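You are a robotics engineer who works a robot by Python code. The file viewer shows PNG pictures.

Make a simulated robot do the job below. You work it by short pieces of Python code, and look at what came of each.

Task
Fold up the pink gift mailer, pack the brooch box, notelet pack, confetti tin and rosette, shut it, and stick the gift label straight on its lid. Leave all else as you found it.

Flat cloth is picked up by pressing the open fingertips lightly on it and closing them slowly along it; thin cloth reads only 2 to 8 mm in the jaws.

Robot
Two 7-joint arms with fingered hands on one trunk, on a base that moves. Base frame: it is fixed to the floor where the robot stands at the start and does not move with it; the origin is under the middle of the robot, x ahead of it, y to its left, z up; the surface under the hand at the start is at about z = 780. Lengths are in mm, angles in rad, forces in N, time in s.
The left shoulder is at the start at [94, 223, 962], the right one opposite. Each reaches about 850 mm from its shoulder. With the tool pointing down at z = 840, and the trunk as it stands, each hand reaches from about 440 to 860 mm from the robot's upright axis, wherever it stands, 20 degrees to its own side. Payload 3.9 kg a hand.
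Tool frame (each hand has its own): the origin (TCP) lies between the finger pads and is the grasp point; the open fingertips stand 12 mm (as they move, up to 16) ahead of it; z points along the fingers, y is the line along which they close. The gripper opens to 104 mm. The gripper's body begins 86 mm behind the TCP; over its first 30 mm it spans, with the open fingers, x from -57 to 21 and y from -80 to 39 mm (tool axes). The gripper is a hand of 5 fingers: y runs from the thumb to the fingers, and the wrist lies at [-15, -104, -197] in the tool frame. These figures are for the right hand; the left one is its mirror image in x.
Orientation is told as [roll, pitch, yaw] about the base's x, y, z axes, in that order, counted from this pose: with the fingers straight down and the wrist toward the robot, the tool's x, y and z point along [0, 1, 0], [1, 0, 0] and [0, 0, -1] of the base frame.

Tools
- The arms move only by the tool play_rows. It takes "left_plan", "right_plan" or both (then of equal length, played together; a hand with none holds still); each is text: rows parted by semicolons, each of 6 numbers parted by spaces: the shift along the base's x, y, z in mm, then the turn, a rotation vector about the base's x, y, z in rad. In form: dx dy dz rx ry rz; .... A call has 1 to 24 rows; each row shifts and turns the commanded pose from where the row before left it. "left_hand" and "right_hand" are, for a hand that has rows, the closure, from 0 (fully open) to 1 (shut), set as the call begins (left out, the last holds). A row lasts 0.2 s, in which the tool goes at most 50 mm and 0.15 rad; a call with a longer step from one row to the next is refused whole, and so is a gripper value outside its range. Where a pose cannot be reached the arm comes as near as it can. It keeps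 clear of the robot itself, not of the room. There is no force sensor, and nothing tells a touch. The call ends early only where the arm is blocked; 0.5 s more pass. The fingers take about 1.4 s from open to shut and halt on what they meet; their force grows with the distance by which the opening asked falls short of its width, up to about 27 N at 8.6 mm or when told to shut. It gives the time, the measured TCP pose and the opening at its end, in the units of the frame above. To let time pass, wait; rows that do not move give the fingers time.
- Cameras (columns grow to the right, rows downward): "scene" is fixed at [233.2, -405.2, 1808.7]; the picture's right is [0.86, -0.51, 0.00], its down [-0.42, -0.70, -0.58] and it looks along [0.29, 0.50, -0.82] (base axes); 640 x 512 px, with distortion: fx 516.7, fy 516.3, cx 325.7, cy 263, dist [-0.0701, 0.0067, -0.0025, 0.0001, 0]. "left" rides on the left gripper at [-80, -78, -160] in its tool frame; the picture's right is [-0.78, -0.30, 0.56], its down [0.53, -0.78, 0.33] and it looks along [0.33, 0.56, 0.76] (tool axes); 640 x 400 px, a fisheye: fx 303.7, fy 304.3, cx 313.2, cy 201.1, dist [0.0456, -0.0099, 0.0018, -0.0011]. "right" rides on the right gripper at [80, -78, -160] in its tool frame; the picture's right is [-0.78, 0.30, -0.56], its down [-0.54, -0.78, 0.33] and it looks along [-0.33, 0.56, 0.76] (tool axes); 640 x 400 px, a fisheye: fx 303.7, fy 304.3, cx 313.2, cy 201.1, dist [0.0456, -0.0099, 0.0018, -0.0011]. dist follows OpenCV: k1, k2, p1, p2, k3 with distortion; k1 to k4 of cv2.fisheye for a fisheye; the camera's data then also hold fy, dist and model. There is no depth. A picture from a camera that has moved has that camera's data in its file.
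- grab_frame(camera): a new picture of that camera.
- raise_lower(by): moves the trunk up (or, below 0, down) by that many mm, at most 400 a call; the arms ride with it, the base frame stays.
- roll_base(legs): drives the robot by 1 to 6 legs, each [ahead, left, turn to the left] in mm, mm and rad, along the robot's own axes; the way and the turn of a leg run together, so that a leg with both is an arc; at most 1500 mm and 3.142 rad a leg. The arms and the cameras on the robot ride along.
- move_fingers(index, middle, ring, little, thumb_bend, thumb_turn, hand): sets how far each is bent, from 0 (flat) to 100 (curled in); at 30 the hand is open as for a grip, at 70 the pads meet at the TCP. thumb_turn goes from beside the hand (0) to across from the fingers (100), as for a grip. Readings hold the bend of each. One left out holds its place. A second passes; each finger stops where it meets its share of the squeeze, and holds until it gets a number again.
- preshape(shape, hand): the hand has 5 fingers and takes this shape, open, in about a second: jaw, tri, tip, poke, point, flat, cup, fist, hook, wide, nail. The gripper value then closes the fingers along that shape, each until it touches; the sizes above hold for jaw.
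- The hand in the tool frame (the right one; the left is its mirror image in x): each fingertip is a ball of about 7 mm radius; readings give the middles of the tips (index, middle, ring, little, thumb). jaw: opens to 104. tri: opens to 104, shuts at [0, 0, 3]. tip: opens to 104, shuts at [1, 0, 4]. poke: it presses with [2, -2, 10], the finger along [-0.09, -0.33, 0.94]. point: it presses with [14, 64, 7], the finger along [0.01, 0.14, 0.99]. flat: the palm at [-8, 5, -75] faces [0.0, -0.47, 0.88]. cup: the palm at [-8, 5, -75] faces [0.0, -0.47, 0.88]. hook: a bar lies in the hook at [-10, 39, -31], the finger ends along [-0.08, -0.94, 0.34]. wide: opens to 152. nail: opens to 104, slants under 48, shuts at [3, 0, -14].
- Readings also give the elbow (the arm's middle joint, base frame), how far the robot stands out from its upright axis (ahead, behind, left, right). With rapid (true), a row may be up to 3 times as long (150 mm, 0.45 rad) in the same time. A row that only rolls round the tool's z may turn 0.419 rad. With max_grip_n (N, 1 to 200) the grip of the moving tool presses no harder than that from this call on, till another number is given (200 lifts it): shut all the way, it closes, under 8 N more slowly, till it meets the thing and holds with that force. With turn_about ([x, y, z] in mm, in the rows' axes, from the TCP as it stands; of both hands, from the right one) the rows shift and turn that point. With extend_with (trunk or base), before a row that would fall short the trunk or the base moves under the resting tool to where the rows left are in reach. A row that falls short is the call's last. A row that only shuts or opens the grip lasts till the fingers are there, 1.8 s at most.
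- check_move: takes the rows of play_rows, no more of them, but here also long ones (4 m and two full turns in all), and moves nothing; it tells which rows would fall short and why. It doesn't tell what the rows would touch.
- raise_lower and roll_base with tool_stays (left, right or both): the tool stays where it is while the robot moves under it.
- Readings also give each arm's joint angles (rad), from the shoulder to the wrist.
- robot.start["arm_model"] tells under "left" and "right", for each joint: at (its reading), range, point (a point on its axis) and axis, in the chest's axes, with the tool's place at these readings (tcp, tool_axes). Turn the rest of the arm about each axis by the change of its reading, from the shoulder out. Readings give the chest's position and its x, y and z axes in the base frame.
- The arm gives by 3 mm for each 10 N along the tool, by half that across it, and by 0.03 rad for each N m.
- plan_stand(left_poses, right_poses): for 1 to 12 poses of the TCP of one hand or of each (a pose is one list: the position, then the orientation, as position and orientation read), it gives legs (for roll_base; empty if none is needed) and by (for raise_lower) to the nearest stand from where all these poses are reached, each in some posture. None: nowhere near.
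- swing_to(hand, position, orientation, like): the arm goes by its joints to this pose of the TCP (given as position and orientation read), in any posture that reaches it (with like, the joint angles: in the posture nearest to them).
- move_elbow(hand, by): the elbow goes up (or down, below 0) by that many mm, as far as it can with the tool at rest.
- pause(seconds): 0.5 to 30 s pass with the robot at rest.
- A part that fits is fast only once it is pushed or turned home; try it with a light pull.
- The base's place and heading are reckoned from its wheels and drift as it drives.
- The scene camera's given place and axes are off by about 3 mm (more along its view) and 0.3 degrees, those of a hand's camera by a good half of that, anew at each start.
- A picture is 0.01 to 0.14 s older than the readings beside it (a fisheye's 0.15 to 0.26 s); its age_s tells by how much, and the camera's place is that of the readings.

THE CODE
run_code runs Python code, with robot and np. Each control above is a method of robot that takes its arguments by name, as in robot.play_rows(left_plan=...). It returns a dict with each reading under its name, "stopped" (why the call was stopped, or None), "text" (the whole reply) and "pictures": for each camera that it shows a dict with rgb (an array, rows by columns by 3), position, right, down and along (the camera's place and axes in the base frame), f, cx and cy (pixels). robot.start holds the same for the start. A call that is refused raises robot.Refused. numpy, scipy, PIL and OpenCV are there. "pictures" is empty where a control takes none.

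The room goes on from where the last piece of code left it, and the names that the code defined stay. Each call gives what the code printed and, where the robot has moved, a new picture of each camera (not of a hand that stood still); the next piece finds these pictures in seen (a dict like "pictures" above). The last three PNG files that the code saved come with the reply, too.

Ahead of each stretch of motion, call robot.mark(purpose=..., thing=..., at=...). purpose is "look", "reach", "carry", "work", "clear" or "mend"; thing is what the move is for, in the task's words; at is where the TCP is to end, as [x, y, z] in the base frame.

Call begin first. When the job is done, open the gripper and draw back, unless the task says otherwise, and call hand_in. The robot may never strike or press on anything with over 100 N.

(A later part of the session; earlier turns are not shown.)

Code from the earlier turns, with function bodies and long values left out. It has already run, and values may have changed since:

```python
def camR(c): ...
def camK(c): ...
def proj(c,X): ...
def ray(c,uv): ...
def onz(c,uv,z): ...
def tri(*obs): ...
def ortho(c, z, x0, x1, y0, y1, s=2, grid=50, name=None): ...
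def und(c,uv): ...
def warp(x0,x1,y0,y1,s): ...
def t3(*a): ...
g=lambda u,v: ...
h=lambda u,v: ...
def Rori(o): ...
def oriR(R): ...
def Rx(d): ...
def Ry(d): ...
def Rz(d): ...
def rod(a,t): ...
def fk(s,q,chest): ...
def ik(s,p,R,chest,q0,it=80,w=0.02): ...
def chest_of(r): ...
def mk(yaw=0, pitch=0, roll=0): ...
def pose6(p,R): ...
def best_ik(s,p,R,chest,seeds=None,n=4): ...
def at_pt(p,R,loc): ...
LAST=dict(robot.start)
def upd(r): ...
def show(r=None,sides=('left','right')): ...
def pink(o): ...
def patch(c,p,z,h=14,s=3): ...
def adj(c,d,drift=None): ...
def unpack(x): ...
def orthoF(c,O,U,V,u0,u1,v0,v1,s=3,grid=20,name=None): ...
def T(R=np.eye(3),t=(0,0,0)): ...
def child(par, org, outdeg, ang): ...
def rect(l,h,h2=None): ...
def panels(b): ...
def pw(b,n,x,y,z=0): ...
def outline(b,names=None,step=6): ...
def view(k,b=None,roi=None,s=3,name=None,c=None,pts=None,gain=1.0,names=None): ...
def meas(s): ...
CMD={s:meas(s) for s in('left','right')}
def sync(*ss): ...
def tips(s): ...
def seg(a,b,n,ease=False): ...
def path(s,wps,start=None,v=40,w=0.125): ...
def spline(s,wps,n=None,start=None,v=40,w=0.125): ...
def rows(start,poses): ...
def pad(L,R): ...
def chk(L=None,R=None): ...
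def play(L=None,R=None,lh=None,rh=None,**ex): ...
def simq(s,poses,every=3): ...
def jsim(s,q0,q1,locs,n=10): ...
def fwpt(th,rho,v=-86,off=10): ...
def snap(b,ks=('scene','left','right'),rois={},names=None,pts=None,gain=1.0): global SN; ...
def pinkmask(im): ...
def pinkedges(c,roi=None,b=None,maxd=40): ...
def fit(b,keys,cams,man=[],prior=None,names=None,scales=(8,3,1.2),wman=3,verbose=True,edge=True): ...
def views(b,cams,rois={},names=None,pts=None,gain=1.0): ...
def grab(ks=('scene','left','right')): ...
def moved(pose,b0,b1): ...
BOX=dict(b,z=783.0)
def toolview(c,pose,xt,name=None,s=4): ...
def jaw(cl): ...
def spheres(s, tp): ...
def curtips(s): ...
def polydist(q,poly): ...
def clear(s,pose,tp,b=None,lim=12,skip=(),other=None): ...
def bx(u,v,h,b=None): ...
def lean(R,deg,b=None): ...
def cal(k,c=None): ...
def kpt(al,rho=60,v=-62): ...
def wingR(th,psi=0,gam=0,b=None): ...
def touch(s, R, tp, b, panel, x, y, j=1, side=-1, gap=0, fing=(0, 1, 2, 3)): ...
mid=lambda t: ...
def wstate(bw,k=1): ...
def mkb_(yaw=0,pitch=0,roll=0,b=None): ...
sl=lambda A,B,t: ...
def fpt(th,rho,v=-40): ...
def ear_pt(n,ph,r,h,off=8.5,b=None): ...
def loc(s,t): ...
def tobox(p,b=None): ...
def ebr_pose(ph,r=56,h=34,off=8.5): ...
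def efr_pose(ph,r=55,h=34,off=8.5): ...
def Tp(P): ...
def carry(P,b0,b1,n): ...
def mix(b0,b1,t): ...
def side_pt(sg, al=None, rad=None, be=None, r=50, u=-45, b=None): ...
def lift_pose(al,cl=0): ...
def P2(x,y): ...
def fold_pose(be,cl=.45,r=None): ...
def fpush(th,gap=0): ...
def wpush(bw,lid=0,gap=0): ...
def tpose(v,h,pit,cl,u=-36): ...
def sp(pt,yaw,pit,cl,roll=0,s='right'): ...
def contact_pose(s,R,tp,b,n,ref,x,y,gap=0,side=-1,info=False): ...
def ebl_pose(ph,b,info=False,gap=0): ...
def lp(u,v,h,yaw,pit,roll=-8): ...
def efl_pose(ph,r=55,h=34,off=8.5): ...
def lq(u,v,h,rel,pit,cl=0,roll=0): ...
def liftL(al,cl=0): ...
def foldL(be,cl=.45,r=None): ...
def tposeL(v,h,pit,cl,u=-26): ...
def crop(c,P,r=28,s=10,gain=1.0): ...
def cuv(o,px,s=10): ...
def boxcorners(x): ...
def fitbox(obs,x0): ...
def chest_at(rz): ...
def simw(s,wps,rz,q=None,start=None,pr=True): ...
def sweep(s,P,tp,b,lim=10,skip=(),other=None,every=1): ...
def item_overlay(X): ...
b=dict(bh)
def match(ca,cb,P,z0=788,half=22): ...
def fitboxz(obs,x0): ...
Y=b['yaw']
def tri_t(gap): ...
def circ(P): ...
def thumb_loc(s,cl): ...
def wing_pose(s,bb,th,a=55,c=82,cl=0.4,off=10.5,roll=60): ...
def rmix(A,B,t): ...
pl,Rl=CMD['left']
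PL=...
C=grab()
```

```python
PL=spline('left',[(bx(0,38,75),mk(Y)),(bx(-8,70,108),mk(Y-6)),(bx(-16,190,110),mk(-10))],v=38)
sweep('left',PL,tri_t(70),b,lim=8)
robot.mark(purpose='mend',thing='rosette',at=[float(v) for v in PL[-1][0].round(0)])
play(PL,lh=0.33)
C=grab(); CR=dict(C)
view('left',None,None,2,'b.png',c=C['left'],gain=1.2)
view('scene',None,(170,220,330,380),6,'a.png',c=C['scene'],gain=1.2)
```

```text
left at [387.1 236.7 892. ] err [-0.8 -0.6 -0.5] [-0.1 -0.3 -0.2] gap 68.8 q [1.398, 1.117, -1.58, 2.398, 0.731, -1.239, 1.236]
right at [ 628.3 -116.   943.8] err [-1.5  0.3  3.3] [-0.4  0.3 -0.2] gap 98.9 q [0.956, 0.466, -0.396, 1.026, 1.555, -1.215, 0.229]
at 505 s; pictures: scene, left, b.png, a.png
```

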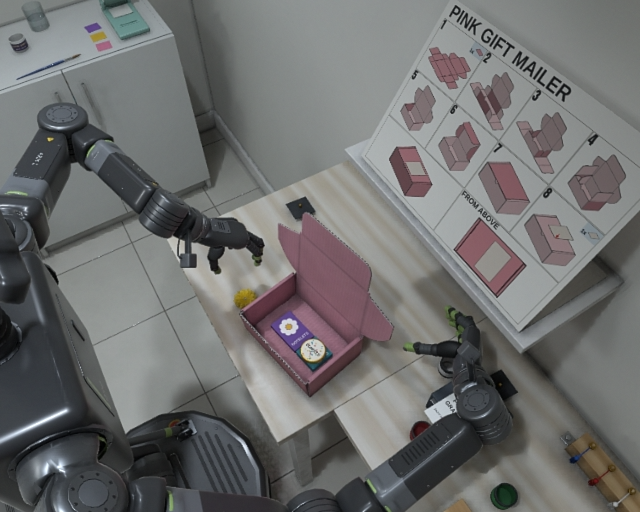

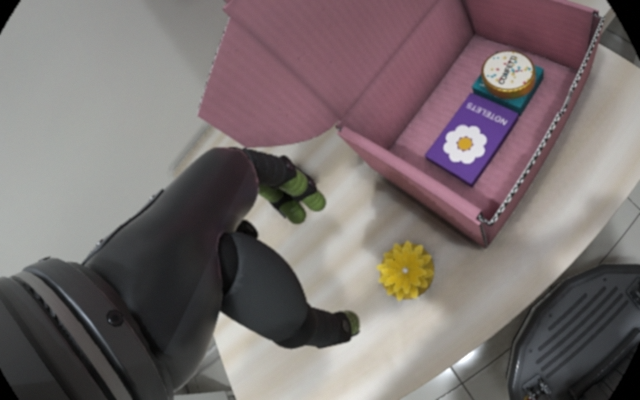

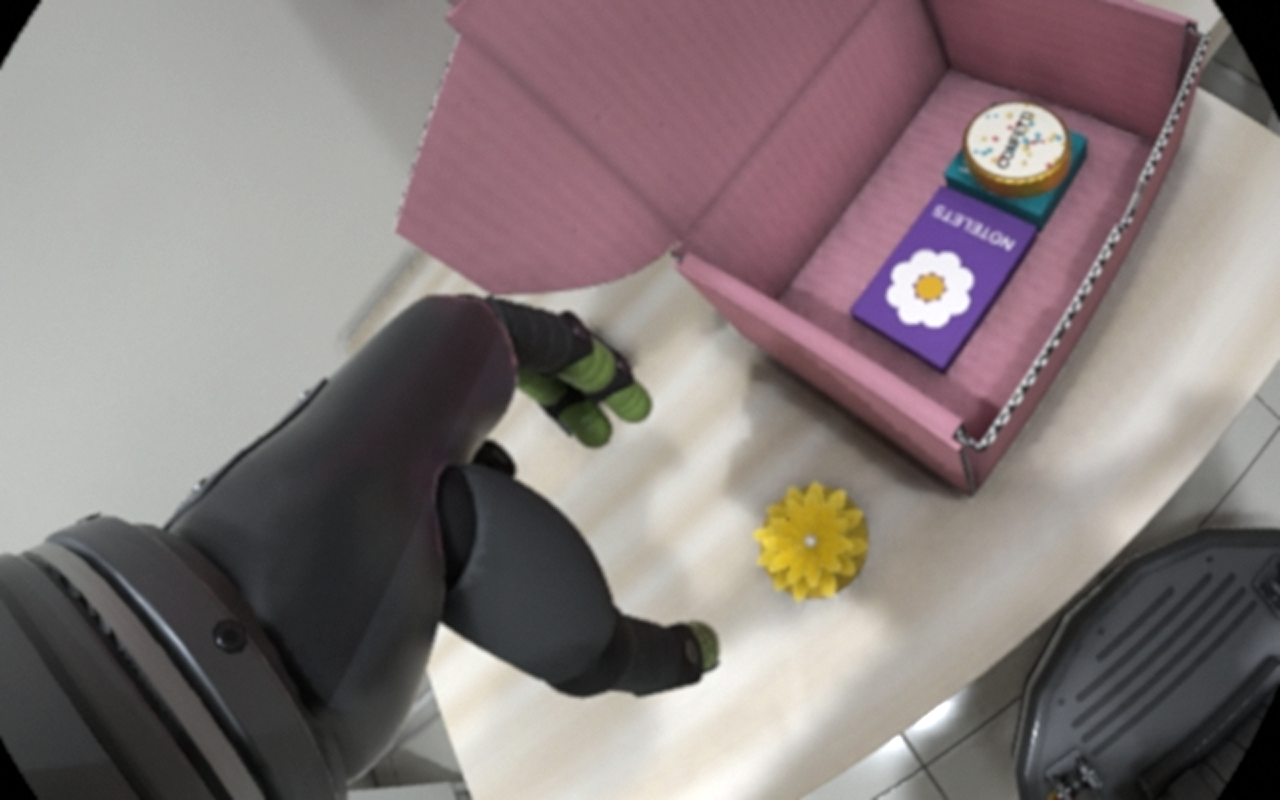

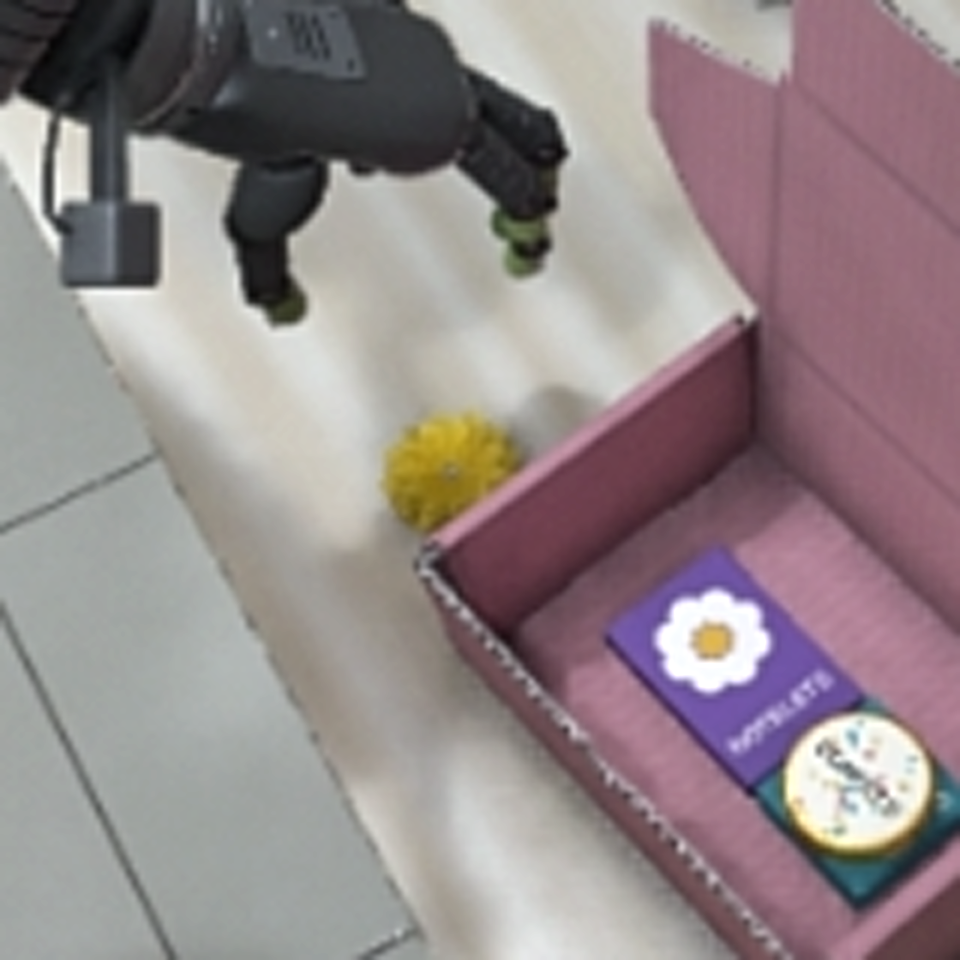

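```python
cl=CR['left']
pc=onz(cl,cuv((0,0),(810,541),2),787.5); print(pc,tobox(pc))
PL=spline('left',[((pc[0]+2,pc[1]+4,850),mk(0)),((pc[0]+1.5,pc[1]-1,812),mk(5))],v=30)
sweep('left',PL,tri_t(69),b,lim=14); simq('left',PL)
robot.mark(purpose='mend',thing='rosette',at=[float(pc[0].round()),float(pc[1].round()),791])
play(PL)
C=grab(); CR=dict(C)
view('left',None,(250,180,420,350),6,'b.png',c=C['left'],gain=1.2,pts=[pc])
```

```text
[380.37  213.414 787.5  ] [-28.142 168.116   5.   ]
2 [ 1.2   0.9  -1.67  2.3   0.42 -1.44  1.63] 0.0 0.0 elb [ 223.  512. 1060.] wr [ 276.  218. 1009.]
left at [377.7 211.  811.9] err [-4.2 -1.4 -0.1] [-0.1 -0.1 -0.2] gap 68.8 q [1.187, 0.902, -1.674, 2.316, 0.41, -1.445, 1.63]
right at [ 628.1 -116.1  944. ] err [-1.7  0.2  3.5] [-0.4  0.3 -0.2] gap 98.9 q [0.953, 0.464, -0.396, 1.023, 1.557, -1.213, 0.223]
at 507 s; pictures: scene, left, b.png
```

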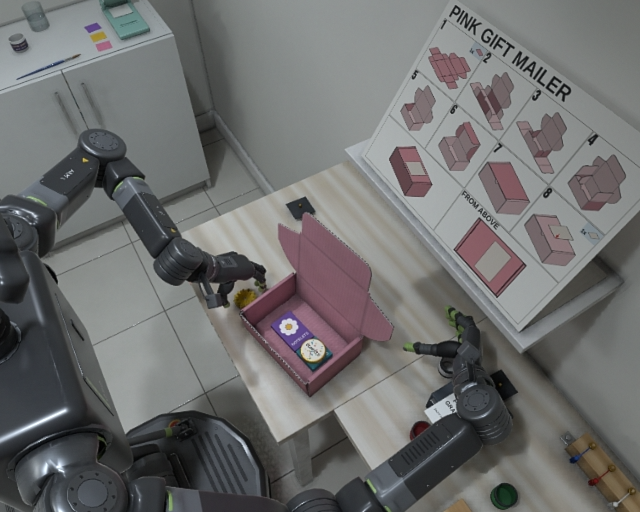

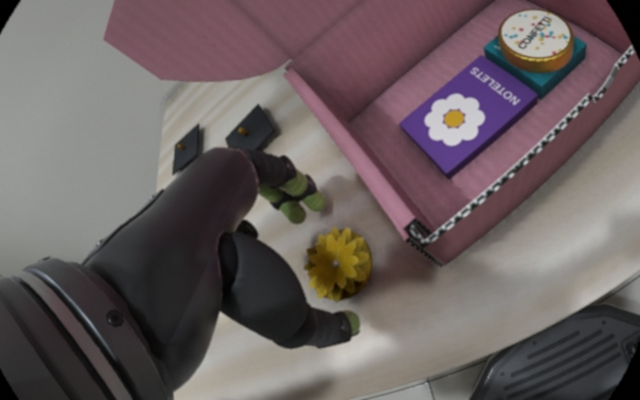

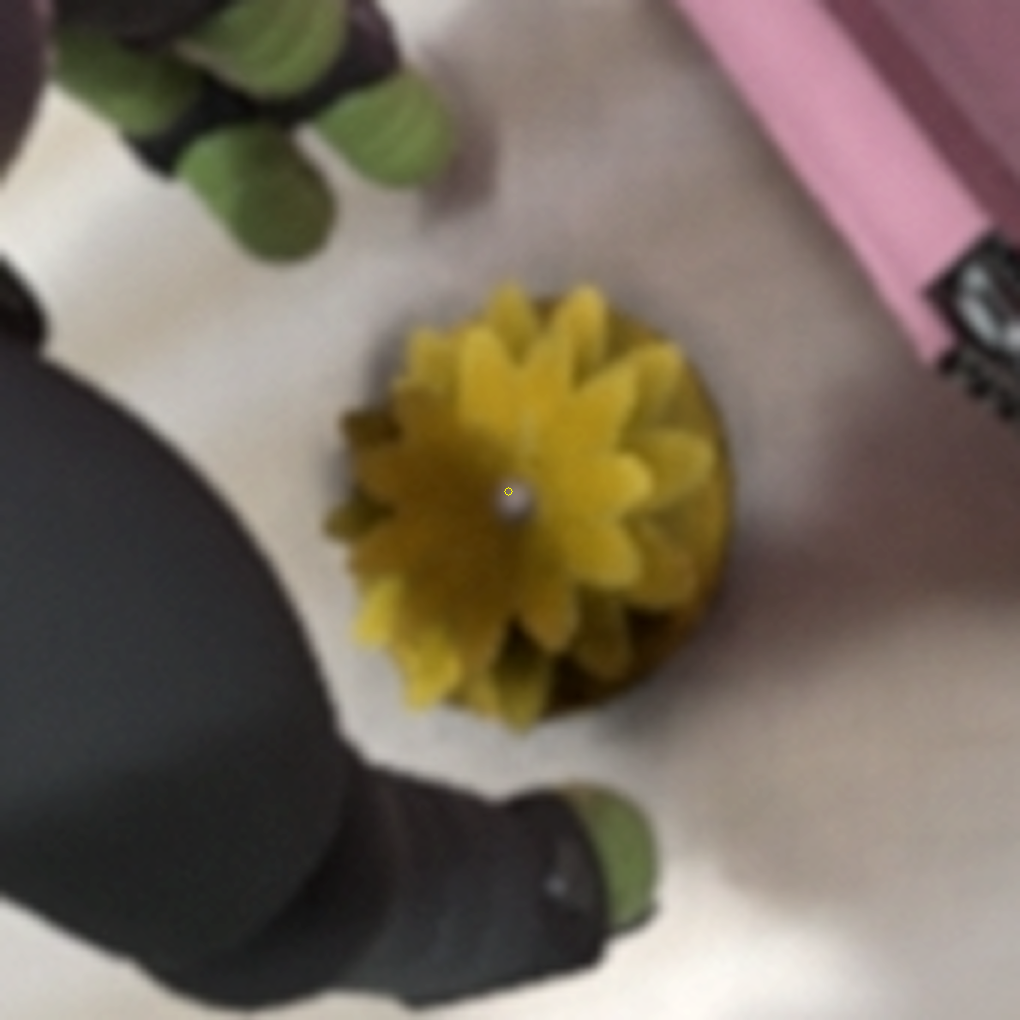

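```python
cl=CR['left']; o=(250,180)
U=[cuv(o,p,6) for p in[(470,325),(563,308),(632,368),(650,482),(628,582),(555,650),(352,565),(358,458),(400,385)]]
Lo=[cuv(o,p,6) for p in[(512,283),(590,288),(678,348),(712,462),(688,592),(622,675),(522,730),(418,708),(325,530),(343,420),(420,332)]]
Ba=[cuv(o,p,6) for p in[(733,500),(725,420),(722,590),(680,660),(610,702),(550,716),(690,355),(625,310),(550,295)]]
print('base',circ(onz(cl,Ba,781)))
for z in(785,787,789,791,793,795,797): print(z,'low',circ(onz(cl,Lo,z)),'up',circ(onz(cl,U,z)),'pearl',onz(cl,cuv(o,(513,497),6),z).round(1))
```

```text
base (array([379.5, 213.1]), np.float64(51.8))
785 low (array([380.4, 215. ]), np.float64(53.9)) up (array([382.5, 215.8]), np.float64(42.9)) pearl [380.4 214.2 785. ]
787 low (array([379.6, 214.1]), np.float64(53.3)) up (array([381.7, 214.8]), np.float64(42.5)) pearl [379.6 213.3 787. ]
789 low (array([378.8, 213.1]), np.float64(52.7)) up (array([380.9, 213.8]), np.float64(42.0)) pearl [378.8 212.3 789. ]
791 low (array([378. , 212.2]), np.float64(52.1)) up (array([380.1, 212.9]), np.float64(41.5)) pearl [378.  211.4 791. ]
793 low (array([377.2, 211.2]), np.float64(51.5)) up (array([379.3, 211.9]), np.float64(41.1)) pearl [377.2 210.4 793. ]
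795 low (array([376.4, 210.2]), np.float64(51.0)) up (array([378.4, 210.9]), np.float64(40.6)) pearl [376.4 209.5 795. ]
797 low (array([375.6, 209.3]), np.float64(50.4)) up (array([377.6, 210. ]), np.float64(40.1)) pearl [375.6 208.5 797. ]
at 507 s; pictures: none, as the robot has not moved
```

```python
play(seg(CMD['left'],(np.array([382.3,213.8,790.3]),mk(5,0.3)),2,ease=True))
print(tips('left').round(1)[[0,1,4]],'off',(meas('left')[0][:2]-[379.5,213.1]).round(1))
```

```text
left at [379.3 213.1 792.5] err [-3.  -0.7  2.2] [-0.   0.2 -0.4] gap 68.7 q [1.176, 0.894, -1.719, 2.283, 0.363, -1.41, 1.656]
right at [ 628.2 -116.2  944.3] err [-1.6  0.1  3.8] [-0.4  0.3 -0.2] gap 98.9 q [0.956, 0.468, -0.396, 1.03, 1.555, -1.215, 0.232]
[[421.5 206.4 787.7]
 [419.7 225.5 789.5]
 [336.9 209.5 789.8]] off [-0.2  0. ]
at 507 s; pictures: scene, left
```

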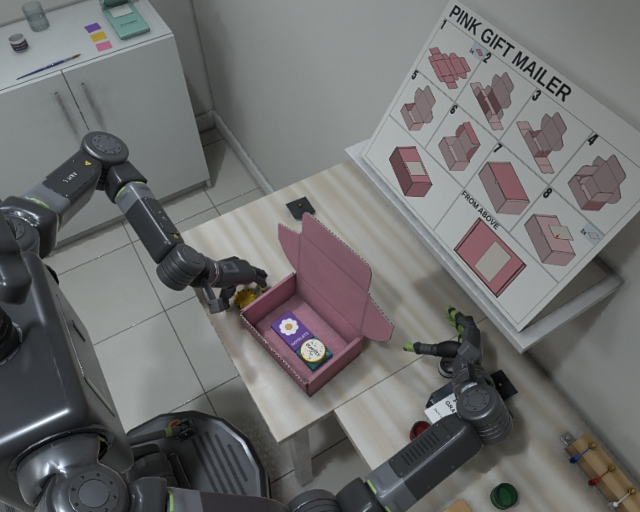

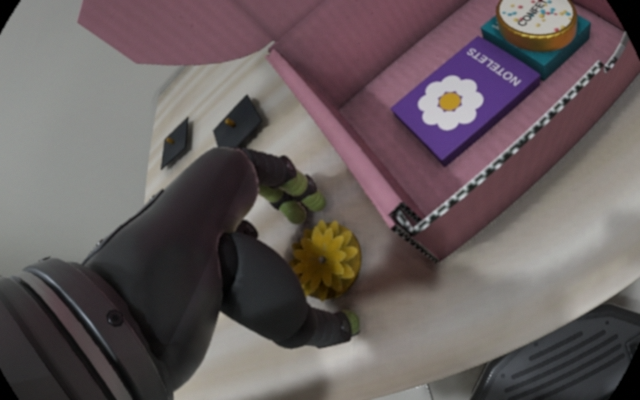

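```python
pl,Rl=CMD['left']
play([(pl+[0,0,-4],Rl)])
print(tips('left').round(1)[[0,1,4]],LAST['left_fingertips'],LAST['chest position'])
C=grab()
view('left',None,(250,180,420,350),6,'b.png',c=C['left'],gain=1.3,pts=[(379.5,213.1,787.3)])
```

```text
left at [380.5 212.3 791.4] err [-1.8 -1.5  5.1] [ 0.  -0.3 -0.1] gap 68.2 q [1.171, 0.89, -1.717, 2.278, 0.353, -1.414, 1.658]
right at [ 628.6 -117.   943.7] err [-1.2 -0.7  3.2] [-0.4  0.3 -0.2] gap 98.9 q [0.958, 0.466, -0.396, 1.026, 1.555, -1.215, 0.229]
[[422.8 205.8 786.9]
 [421.6 225.2 787. ]
 [336.5 210.  788.2]] [[-10.1, 41.5, 4.9], [9.4, 42.0, 4.8], [24.5, -7.2, -54.9], [36.3, -8.5, -61.8], [1.4, -44.1, 2.8]] [-14.1, 43.3, 1154.0]
at 508 s; pictures: scene, b.png
```

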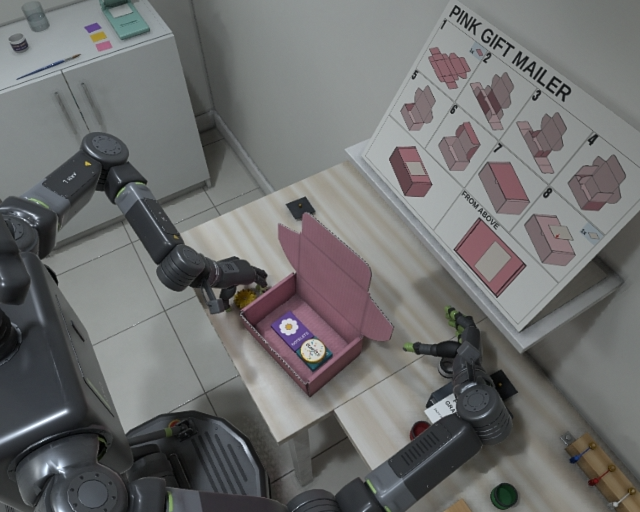

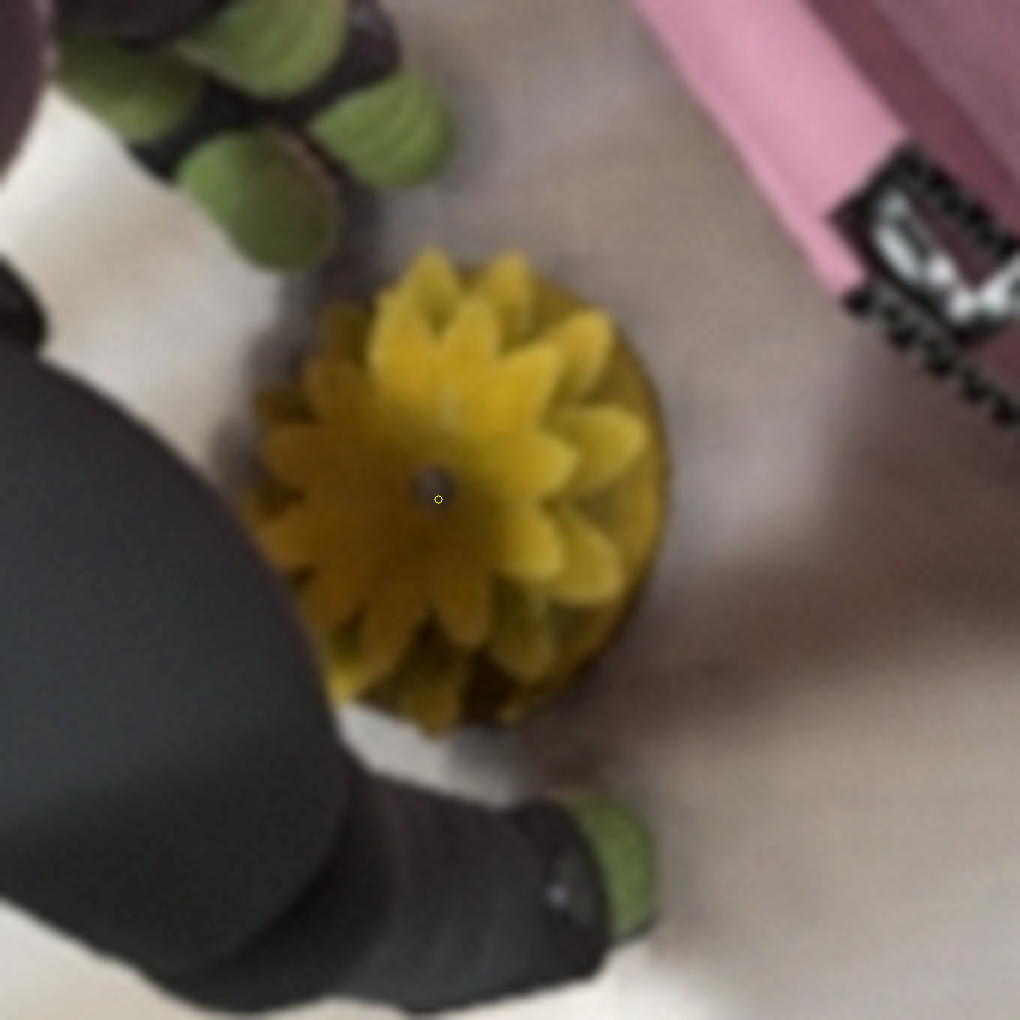

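```python
pl,Rl=CMD['left']
play([(pl+[0,0,3.7],Rl)]*6,lh=0.62,max_grip_n=4)
print(LAST['left_fingertips'])
C=grab()
view('left',None,(250,180,420,350),6,'b.png',c=C['left'],gain=1.3,pts=[(379.5,213.1,787.3)])
```

```text
left at [380.4 210.1 792.1] err [-1.9 -3.7  2.1] [ 0.1  0.  -0.2] gap 47.2 q [1.173, 0.89, -1.716, 2.281, 0.36, -1.415, 1.656]
right at [ 628.8 -116.5  943.2] err [-1.  -0.2  2.7] [-0.4  0.3 -0.2] gap 98.9 q [0.958, 0.468, -0.396, 1.03, 1.555, -1.215, 0.23]
[[-9.1, 27.1, 3.5], [9.6, 30.2, 4.5], [25.1, -7.1, -60.5], [36.3, -8.0, -66.2], [0.5, -34.1, 2.8]]
at 510 s; pictures: scene, left, b.png
```

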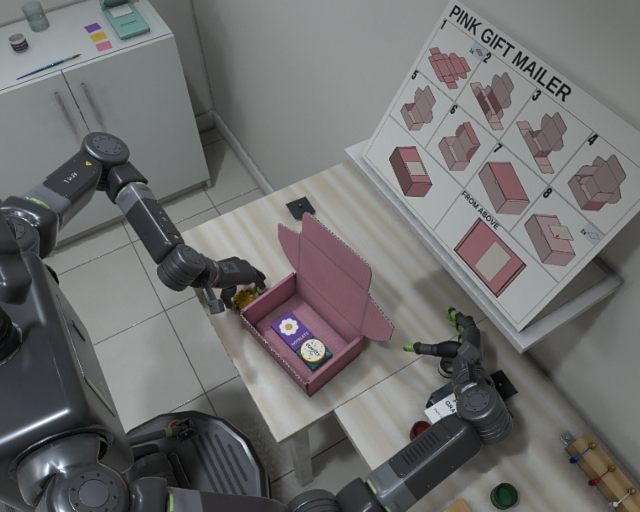

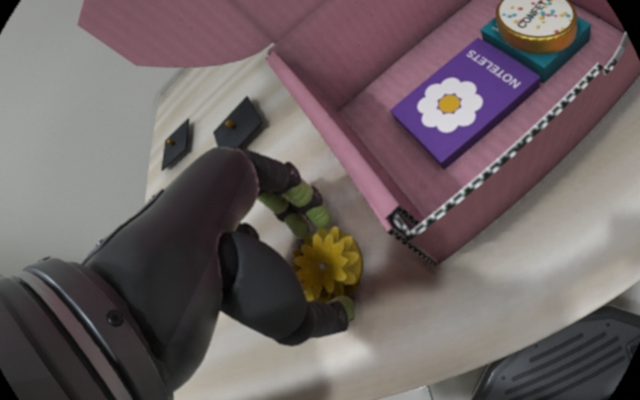

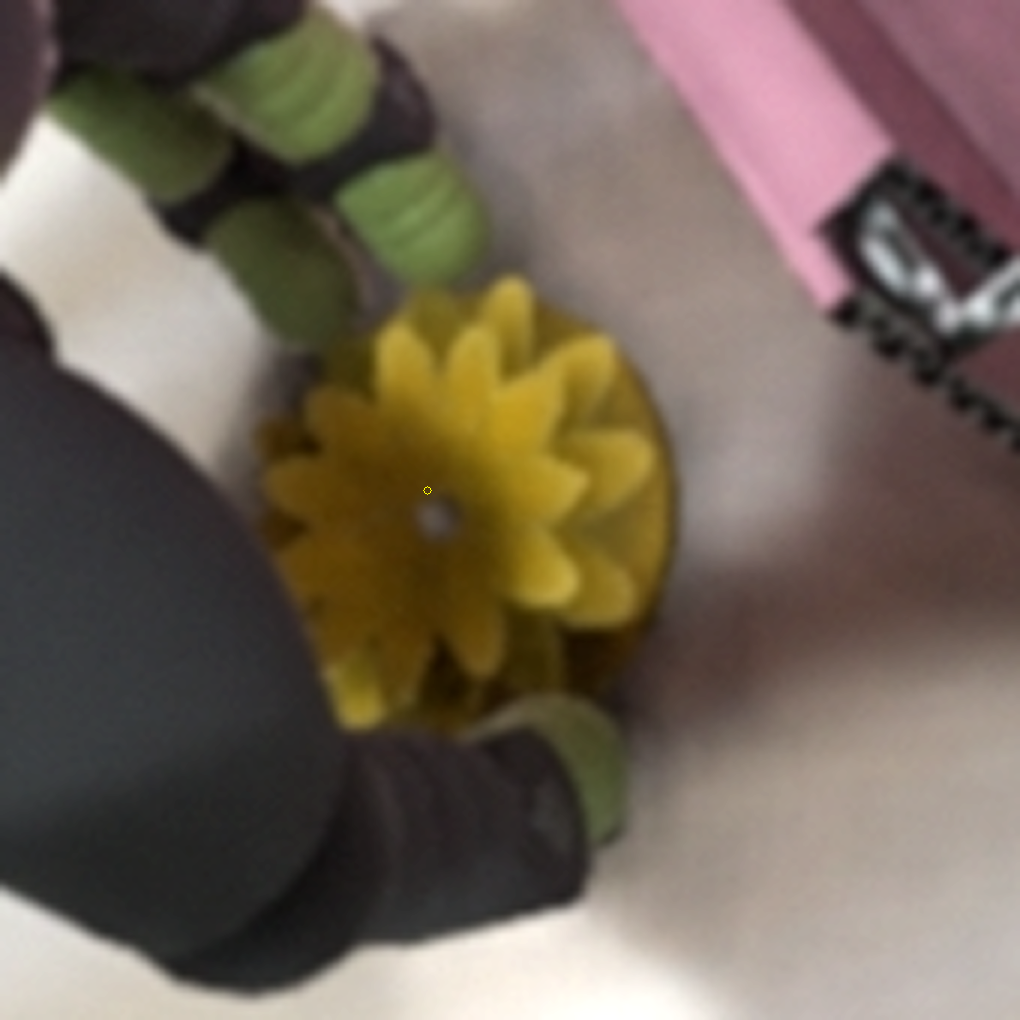

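```python
cl=C['left']; p,Rm=meas('left')
P=onz(cl,cuv((250,180),(438,517),6),787.3); print('pearl tool',((P-p)@Rm).round(1))
Ba=[cuv((250,180),q,6) for q in[(680,510),(668,430),(672,580),(645,640),(620,360),(570,312),(615,680)]]
cc,dd=circ(onz(cl,Ba,781)); print(dd,((np.r_[cc,781]-p)@Rm).round(1))
view('left',None,(250,180,420,350),6,'b.png',c=C['left'],gain=1.3,pts=tips('left')[[0,1,4]])
```

```text
pearl tool [ 3.  -4.1  4.8]
51.4 [ 2.9 -3.9 11.1]
at 510 s; pictures: b.png
```

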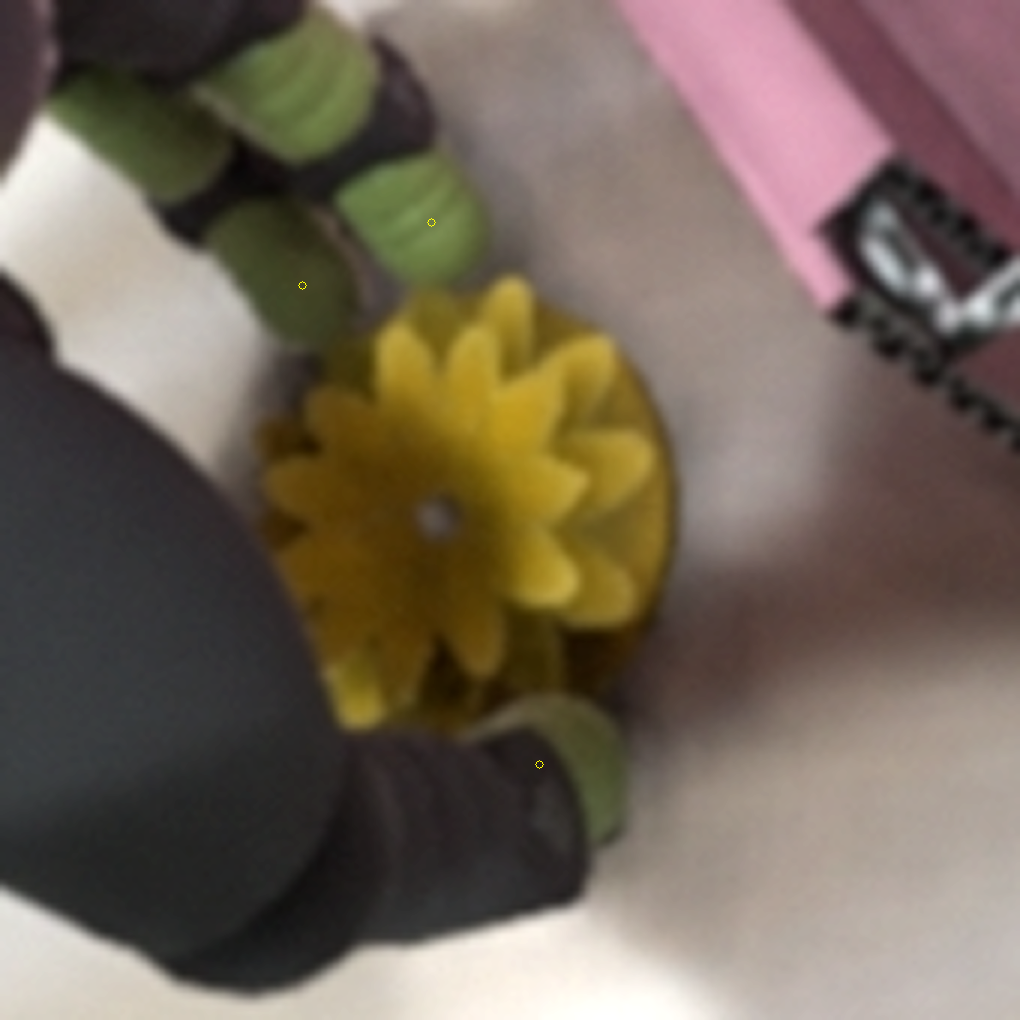

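```python
pl,Rl=CMD['left']
robot.mark(purpose='carry',thing='rosette',at=[float(v) for v in bx(2,33,24).round(0)])
play([(pl+[0,0,z],Rl) for z in(3,8,17)])
print(LAST['left_fingertips'])
if LAST['left_finger_gap']>44.5:
    PL=spline('left',[(pl+[0,0,60],Rl),(bx(-22,150,101),mk(6)),(bx(-8,80,103),mk(9)),(bx(1,36,80),mk(Y)),(bx(2,33,32),mk(Y))],v=38)
    sweep('left',PL,tri_t(46),b,lim=8)
    play(PL); print(LAST['left_fingertips'])
C=grab()
view('left',b,None,2,'b.png',c=C['left'],gain=1.3)
```

```text
left at [380.8 210.8 807.8] err [-1.5 -3.   0.8] [ 0.1 -0.1 -0.2] gap 46.7 q [1.196, 0.901, -1.689, 2.313, 0.398, -1.442, 1.642]
right at [ 628.7 -116.3  943.4] err [-1.1  0.   2.9] [-0.4  0.3 -0.2] gap 98.9 q [0.956, 0.468, -0.396, 1.03, 1.555, -1.215, 0.232]
[[-9.2, 28.7, 4.2], [9.6, 30.2, 4.5], [25.0, -5.8, -61.8], [36.4, -5.5, -67.9], [0.5, -34.1, 2.8]]
left at [436.3  83.9 815.6] err [-0.7 -3.2  1.1] [-0.  -0.1 -0.2] gap 46.5 q [1.25, 0.408, -1.634, 1.962, 0.534, -1.644, 1.77]
right at [ 628.7 -117.   943.3] err [-1.1 -0.7  2.8] [-0.4  0.3 -0.2] gap 98.9 q [0.953, 0.466, -0.396, 1.026, 1.557, -1.213, 0.225]
[[-7.8, 28.1, 4.0], [9.6, 30.2, 4.5], [25.0, -5.8, -61.8], [36.4, -5.5, -67.9], [-0.2, -33.1, 3.2]]
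at 513 s; pictures: scene, left, b.png
```

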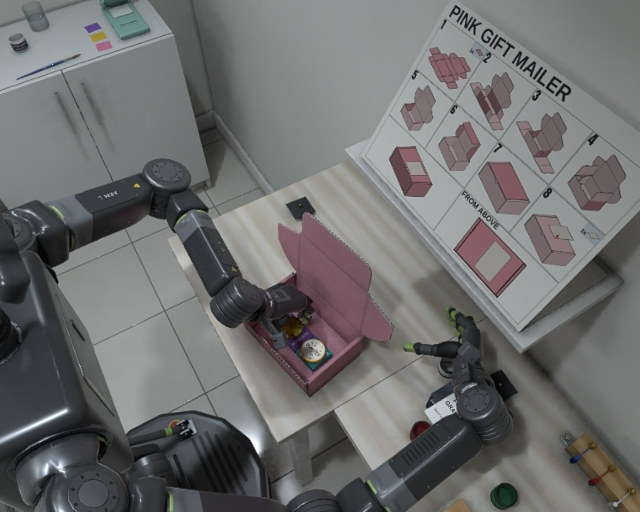

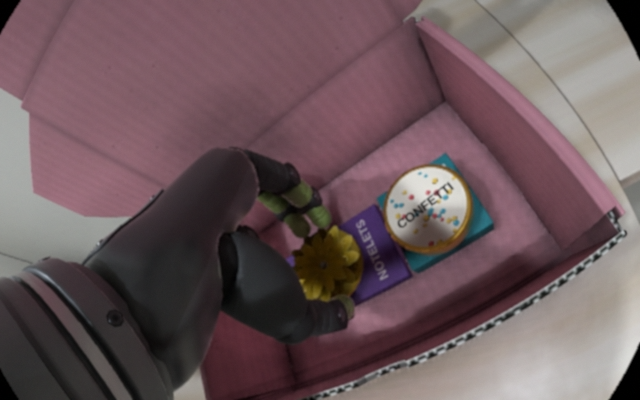

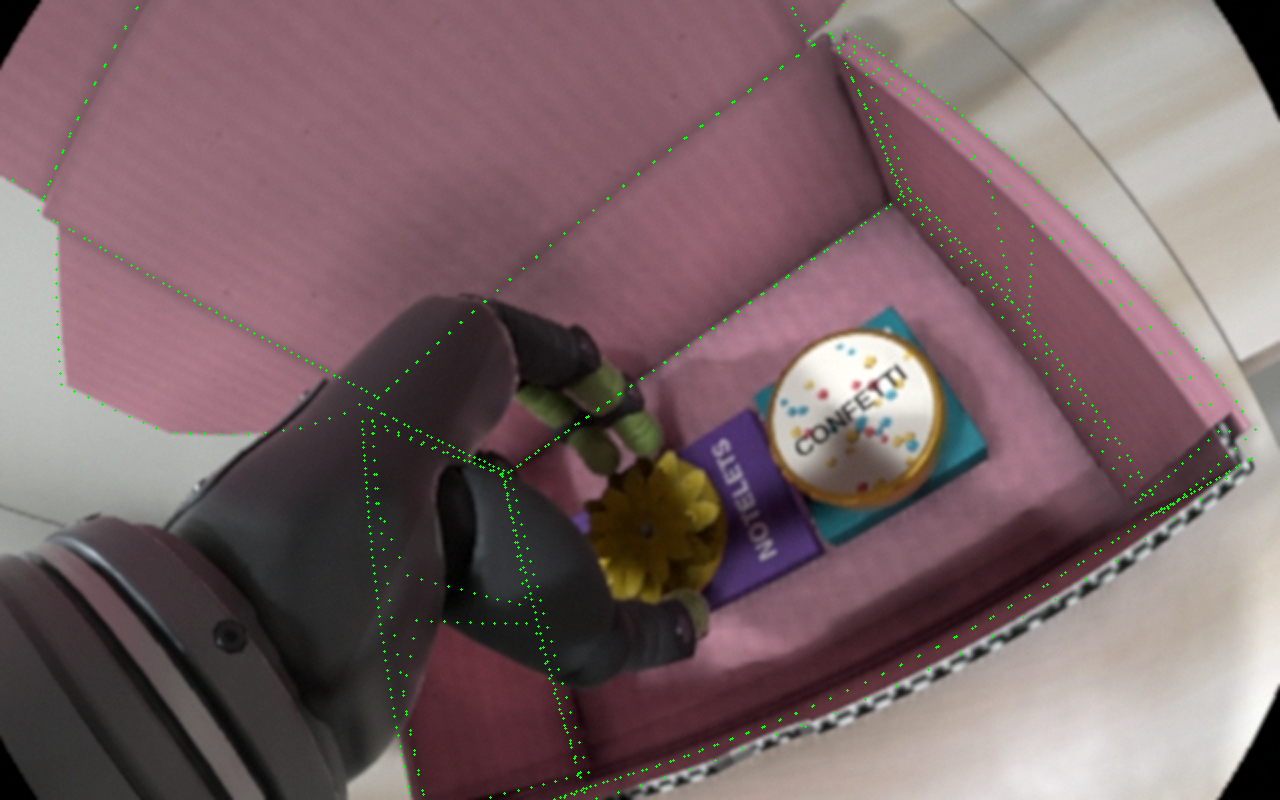

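```python
play(seg(CMD['left'],(bx(1.5,34,23),mk(Y)),2))
play([CMD['left']],[CMD['right']],lh=0.33,rh=0.4,max_grip_n=200)
C=grab()
bh=fit(b,['x','y','yaw','fw','bw'],{k:C[k] for k in('left','right')},scales=(3,1.2))
view('left',bh,None,2,'b.png',c=C['left'],gain=1.3)
print(tobox(tips('left'),bh).round(1)[[0,1,4]]); print(LAST['right_fingertips'],jaw(.4))
```

```text
left at [434.   85.5 807.6] err [-2.3 -2.5  2.1] [-0.1 -0.1 -0.2] gap 46.5 q [1.248, 0.41, -1.66, 1.957, 0.524, -1.625, 1.787]
right at [ 629.3 -117.2  943.4] err [-0.5 -0.9  2.9] [-0.3  0.3 -0.2] gap 98.9 q [0.953, 0.466, -0.396, 1.026, 1.557, -1.213, 0.227]
left at [434.   85.4 807.6] err [-2.3 -2.6  2.1] [-0.  -0.1 -0.2] gap 68.4 q [1.248, 0.41, -1.66, 1.957, 0.524, -1.625, 1.787]
right at [ 629.3 -117.1  943.4] err [-0.5 -0.8  2.9] [-0.3  0.3 -0.2] gap 63.2 q [0.953, 0.466, -0.396, 1.026, 1.557, -1.213, 0.227]
{'x': 442.3, 'y': 55.1, 'yaw': 11.7, 'fw': 86.5, 'bw': 85.5} n {'left': 764, 'right': 297} med 0.52
[[ 39.7  22.3  21.3]
 [ 39.8  40.2  20.8]
 [-45.6  31.5  22.4]]
[[6.2, 38.6, 4.9], [-11.4, 38.1, 3.3], [-27.7, 39.0, 0.5], [-41.1, 37.0, -11.1], [0.6, -39.4, 2.3]] [[  6.   38.2   3.4]
 [-11.   38.2   4. ]
 [-27.6  39.2   0. ]
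 [-42.6  38.2 -16.2]
 [  0.  -39.2   2.4]]
at 516 s; pictures: scene, right, left, b.png
```

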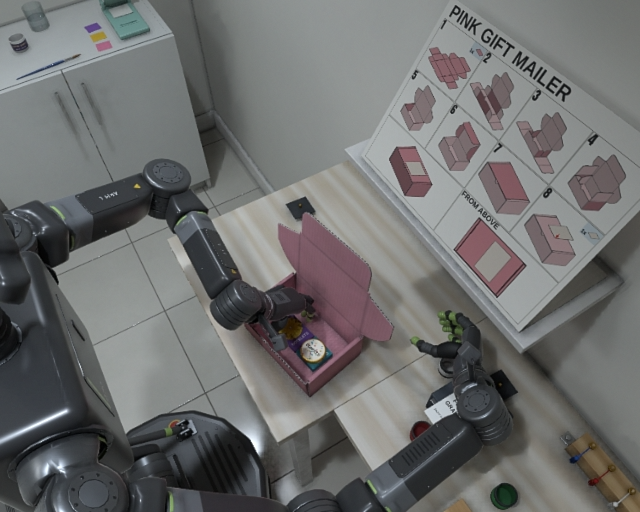

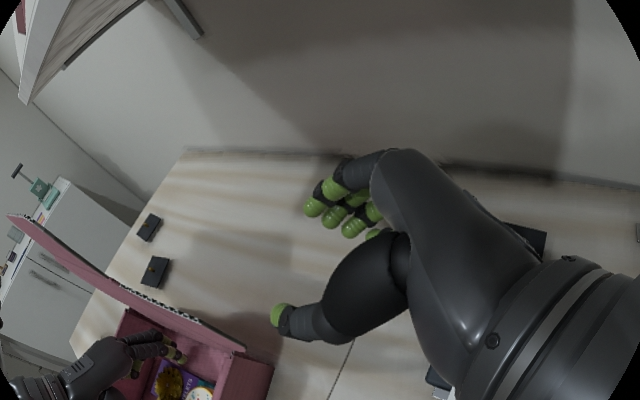

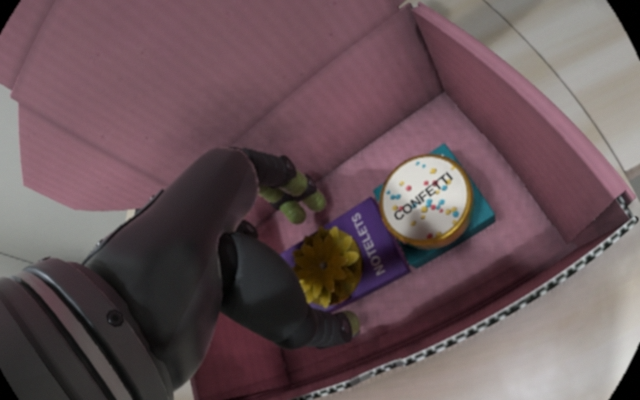

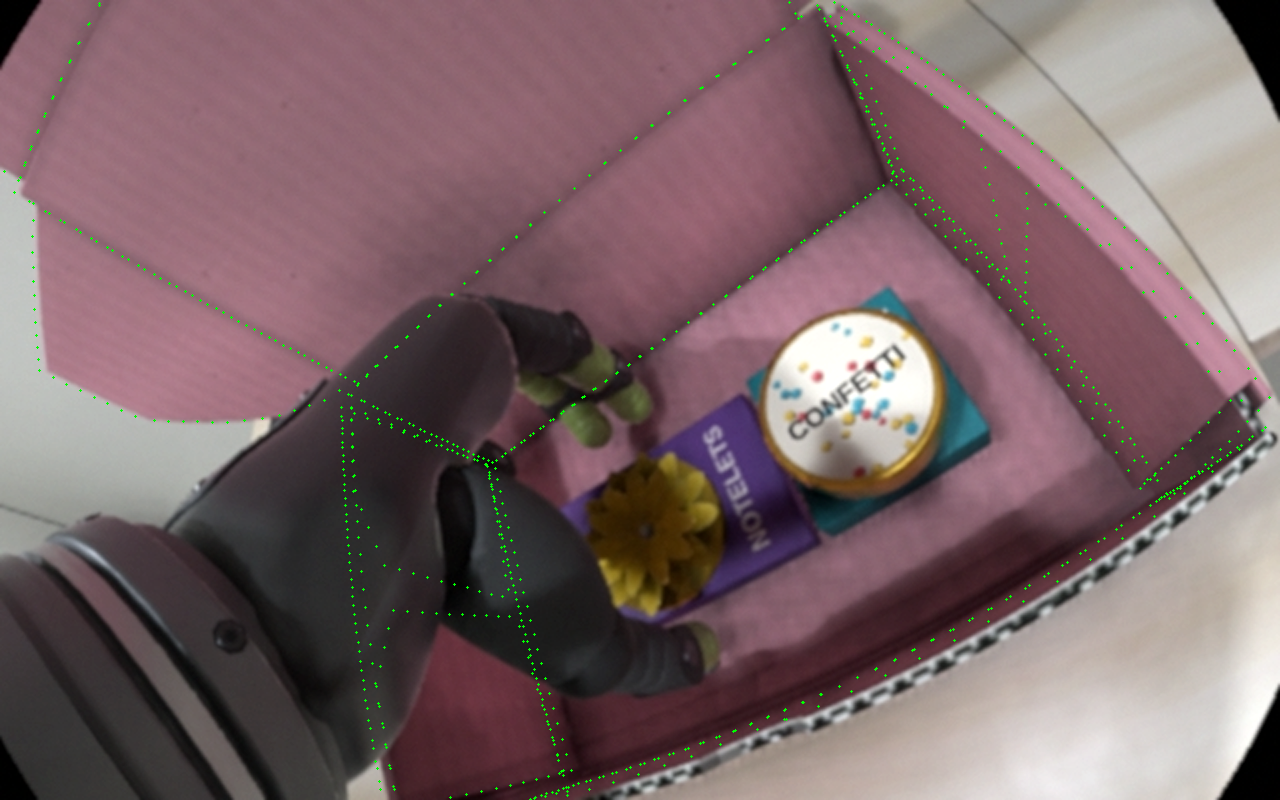

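```python
b=dict(bh); BOX.update({k:float(v) for k,v in b.items()}); Y=b['yaw']
pl,Rl=CMD['left']
PL=[(np.r_[pl[:2],z],Rl) for z in(799,793,789,788)]
W0=wing_pose('right',b,0); du_=Rz(Y)@np.array([1.,0,0]); dv_=Rz(Y)@np.array([0,1.,0])
PR=spline('right',[(W0[0]+du_*14-dv_*18,W0[1]),(W0[0]+du_*12,W0[1])],n=4)
robot.mark(purpose='reach',thing='right wing of the mailer lid',at=[float(v) for v in PR[-1][0].round(0)])
play(PL,PR)
arc=[(W0[0]+du_*4,W0[1])]+[wing_pose('right',b,th) for th in range(8,79,10)]
robot.mark(purpose='work',thing='right wing of the mailer lid',at=[float(v) for v in arc[-1][0].round(0)])
play(None,arc)
C=grab()
q=dict(b); q['wr']=78
q=fit(q,['x','y','yaw','bw','lid','wr'],C,scales=(6,3,1.2))
views(q,C,rois={'scene':(220,200,480,420)},gain=1.25)
```

```text
left at [436.4  85.4 793.8] err [ 0.1 -2.6  5.8] [ 0.  -0.3 -0.1] gap 69.9 q [1.225, 0.41, -1.67, 1.93, 0.494, -1.597, 1.785]
right at [616.4 -66.4 941.7] err [0.3 0.2 2.4] [-0.3  0.  -0.4] gap 63.2 q [0.894, 0.429, -0.429, 1.175, 1.485, -1.138, 0.351]
left at [435.8  86.2 794.4] err [-0.5 -1.8  6.4] [ 0.2 -0.9 -0.3] gap 68.7 q [1.225, 0.408, -1.676, 1.934, 0.485, -1.604, 1.791]
right at [536.4 -50.3 945.4] err [-0.6 -1.4  1.2] [-0.3 -0.4 -0.2] gap 62.2 q [0.693, 0.559, -0.428, 1.602, 1.438, -1.073, 0.592]
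{'x': 440.9, 'y': 54.9, 'yaw': 11.3, 'bw': 94.3, 'lid': -15.9, 'wr': 86.9} n {'scene': 193, 'left': 681, 'right': 253} med 0.89
at 520 s; pictures: scene, right, left, a.png, b.png, c.png
```

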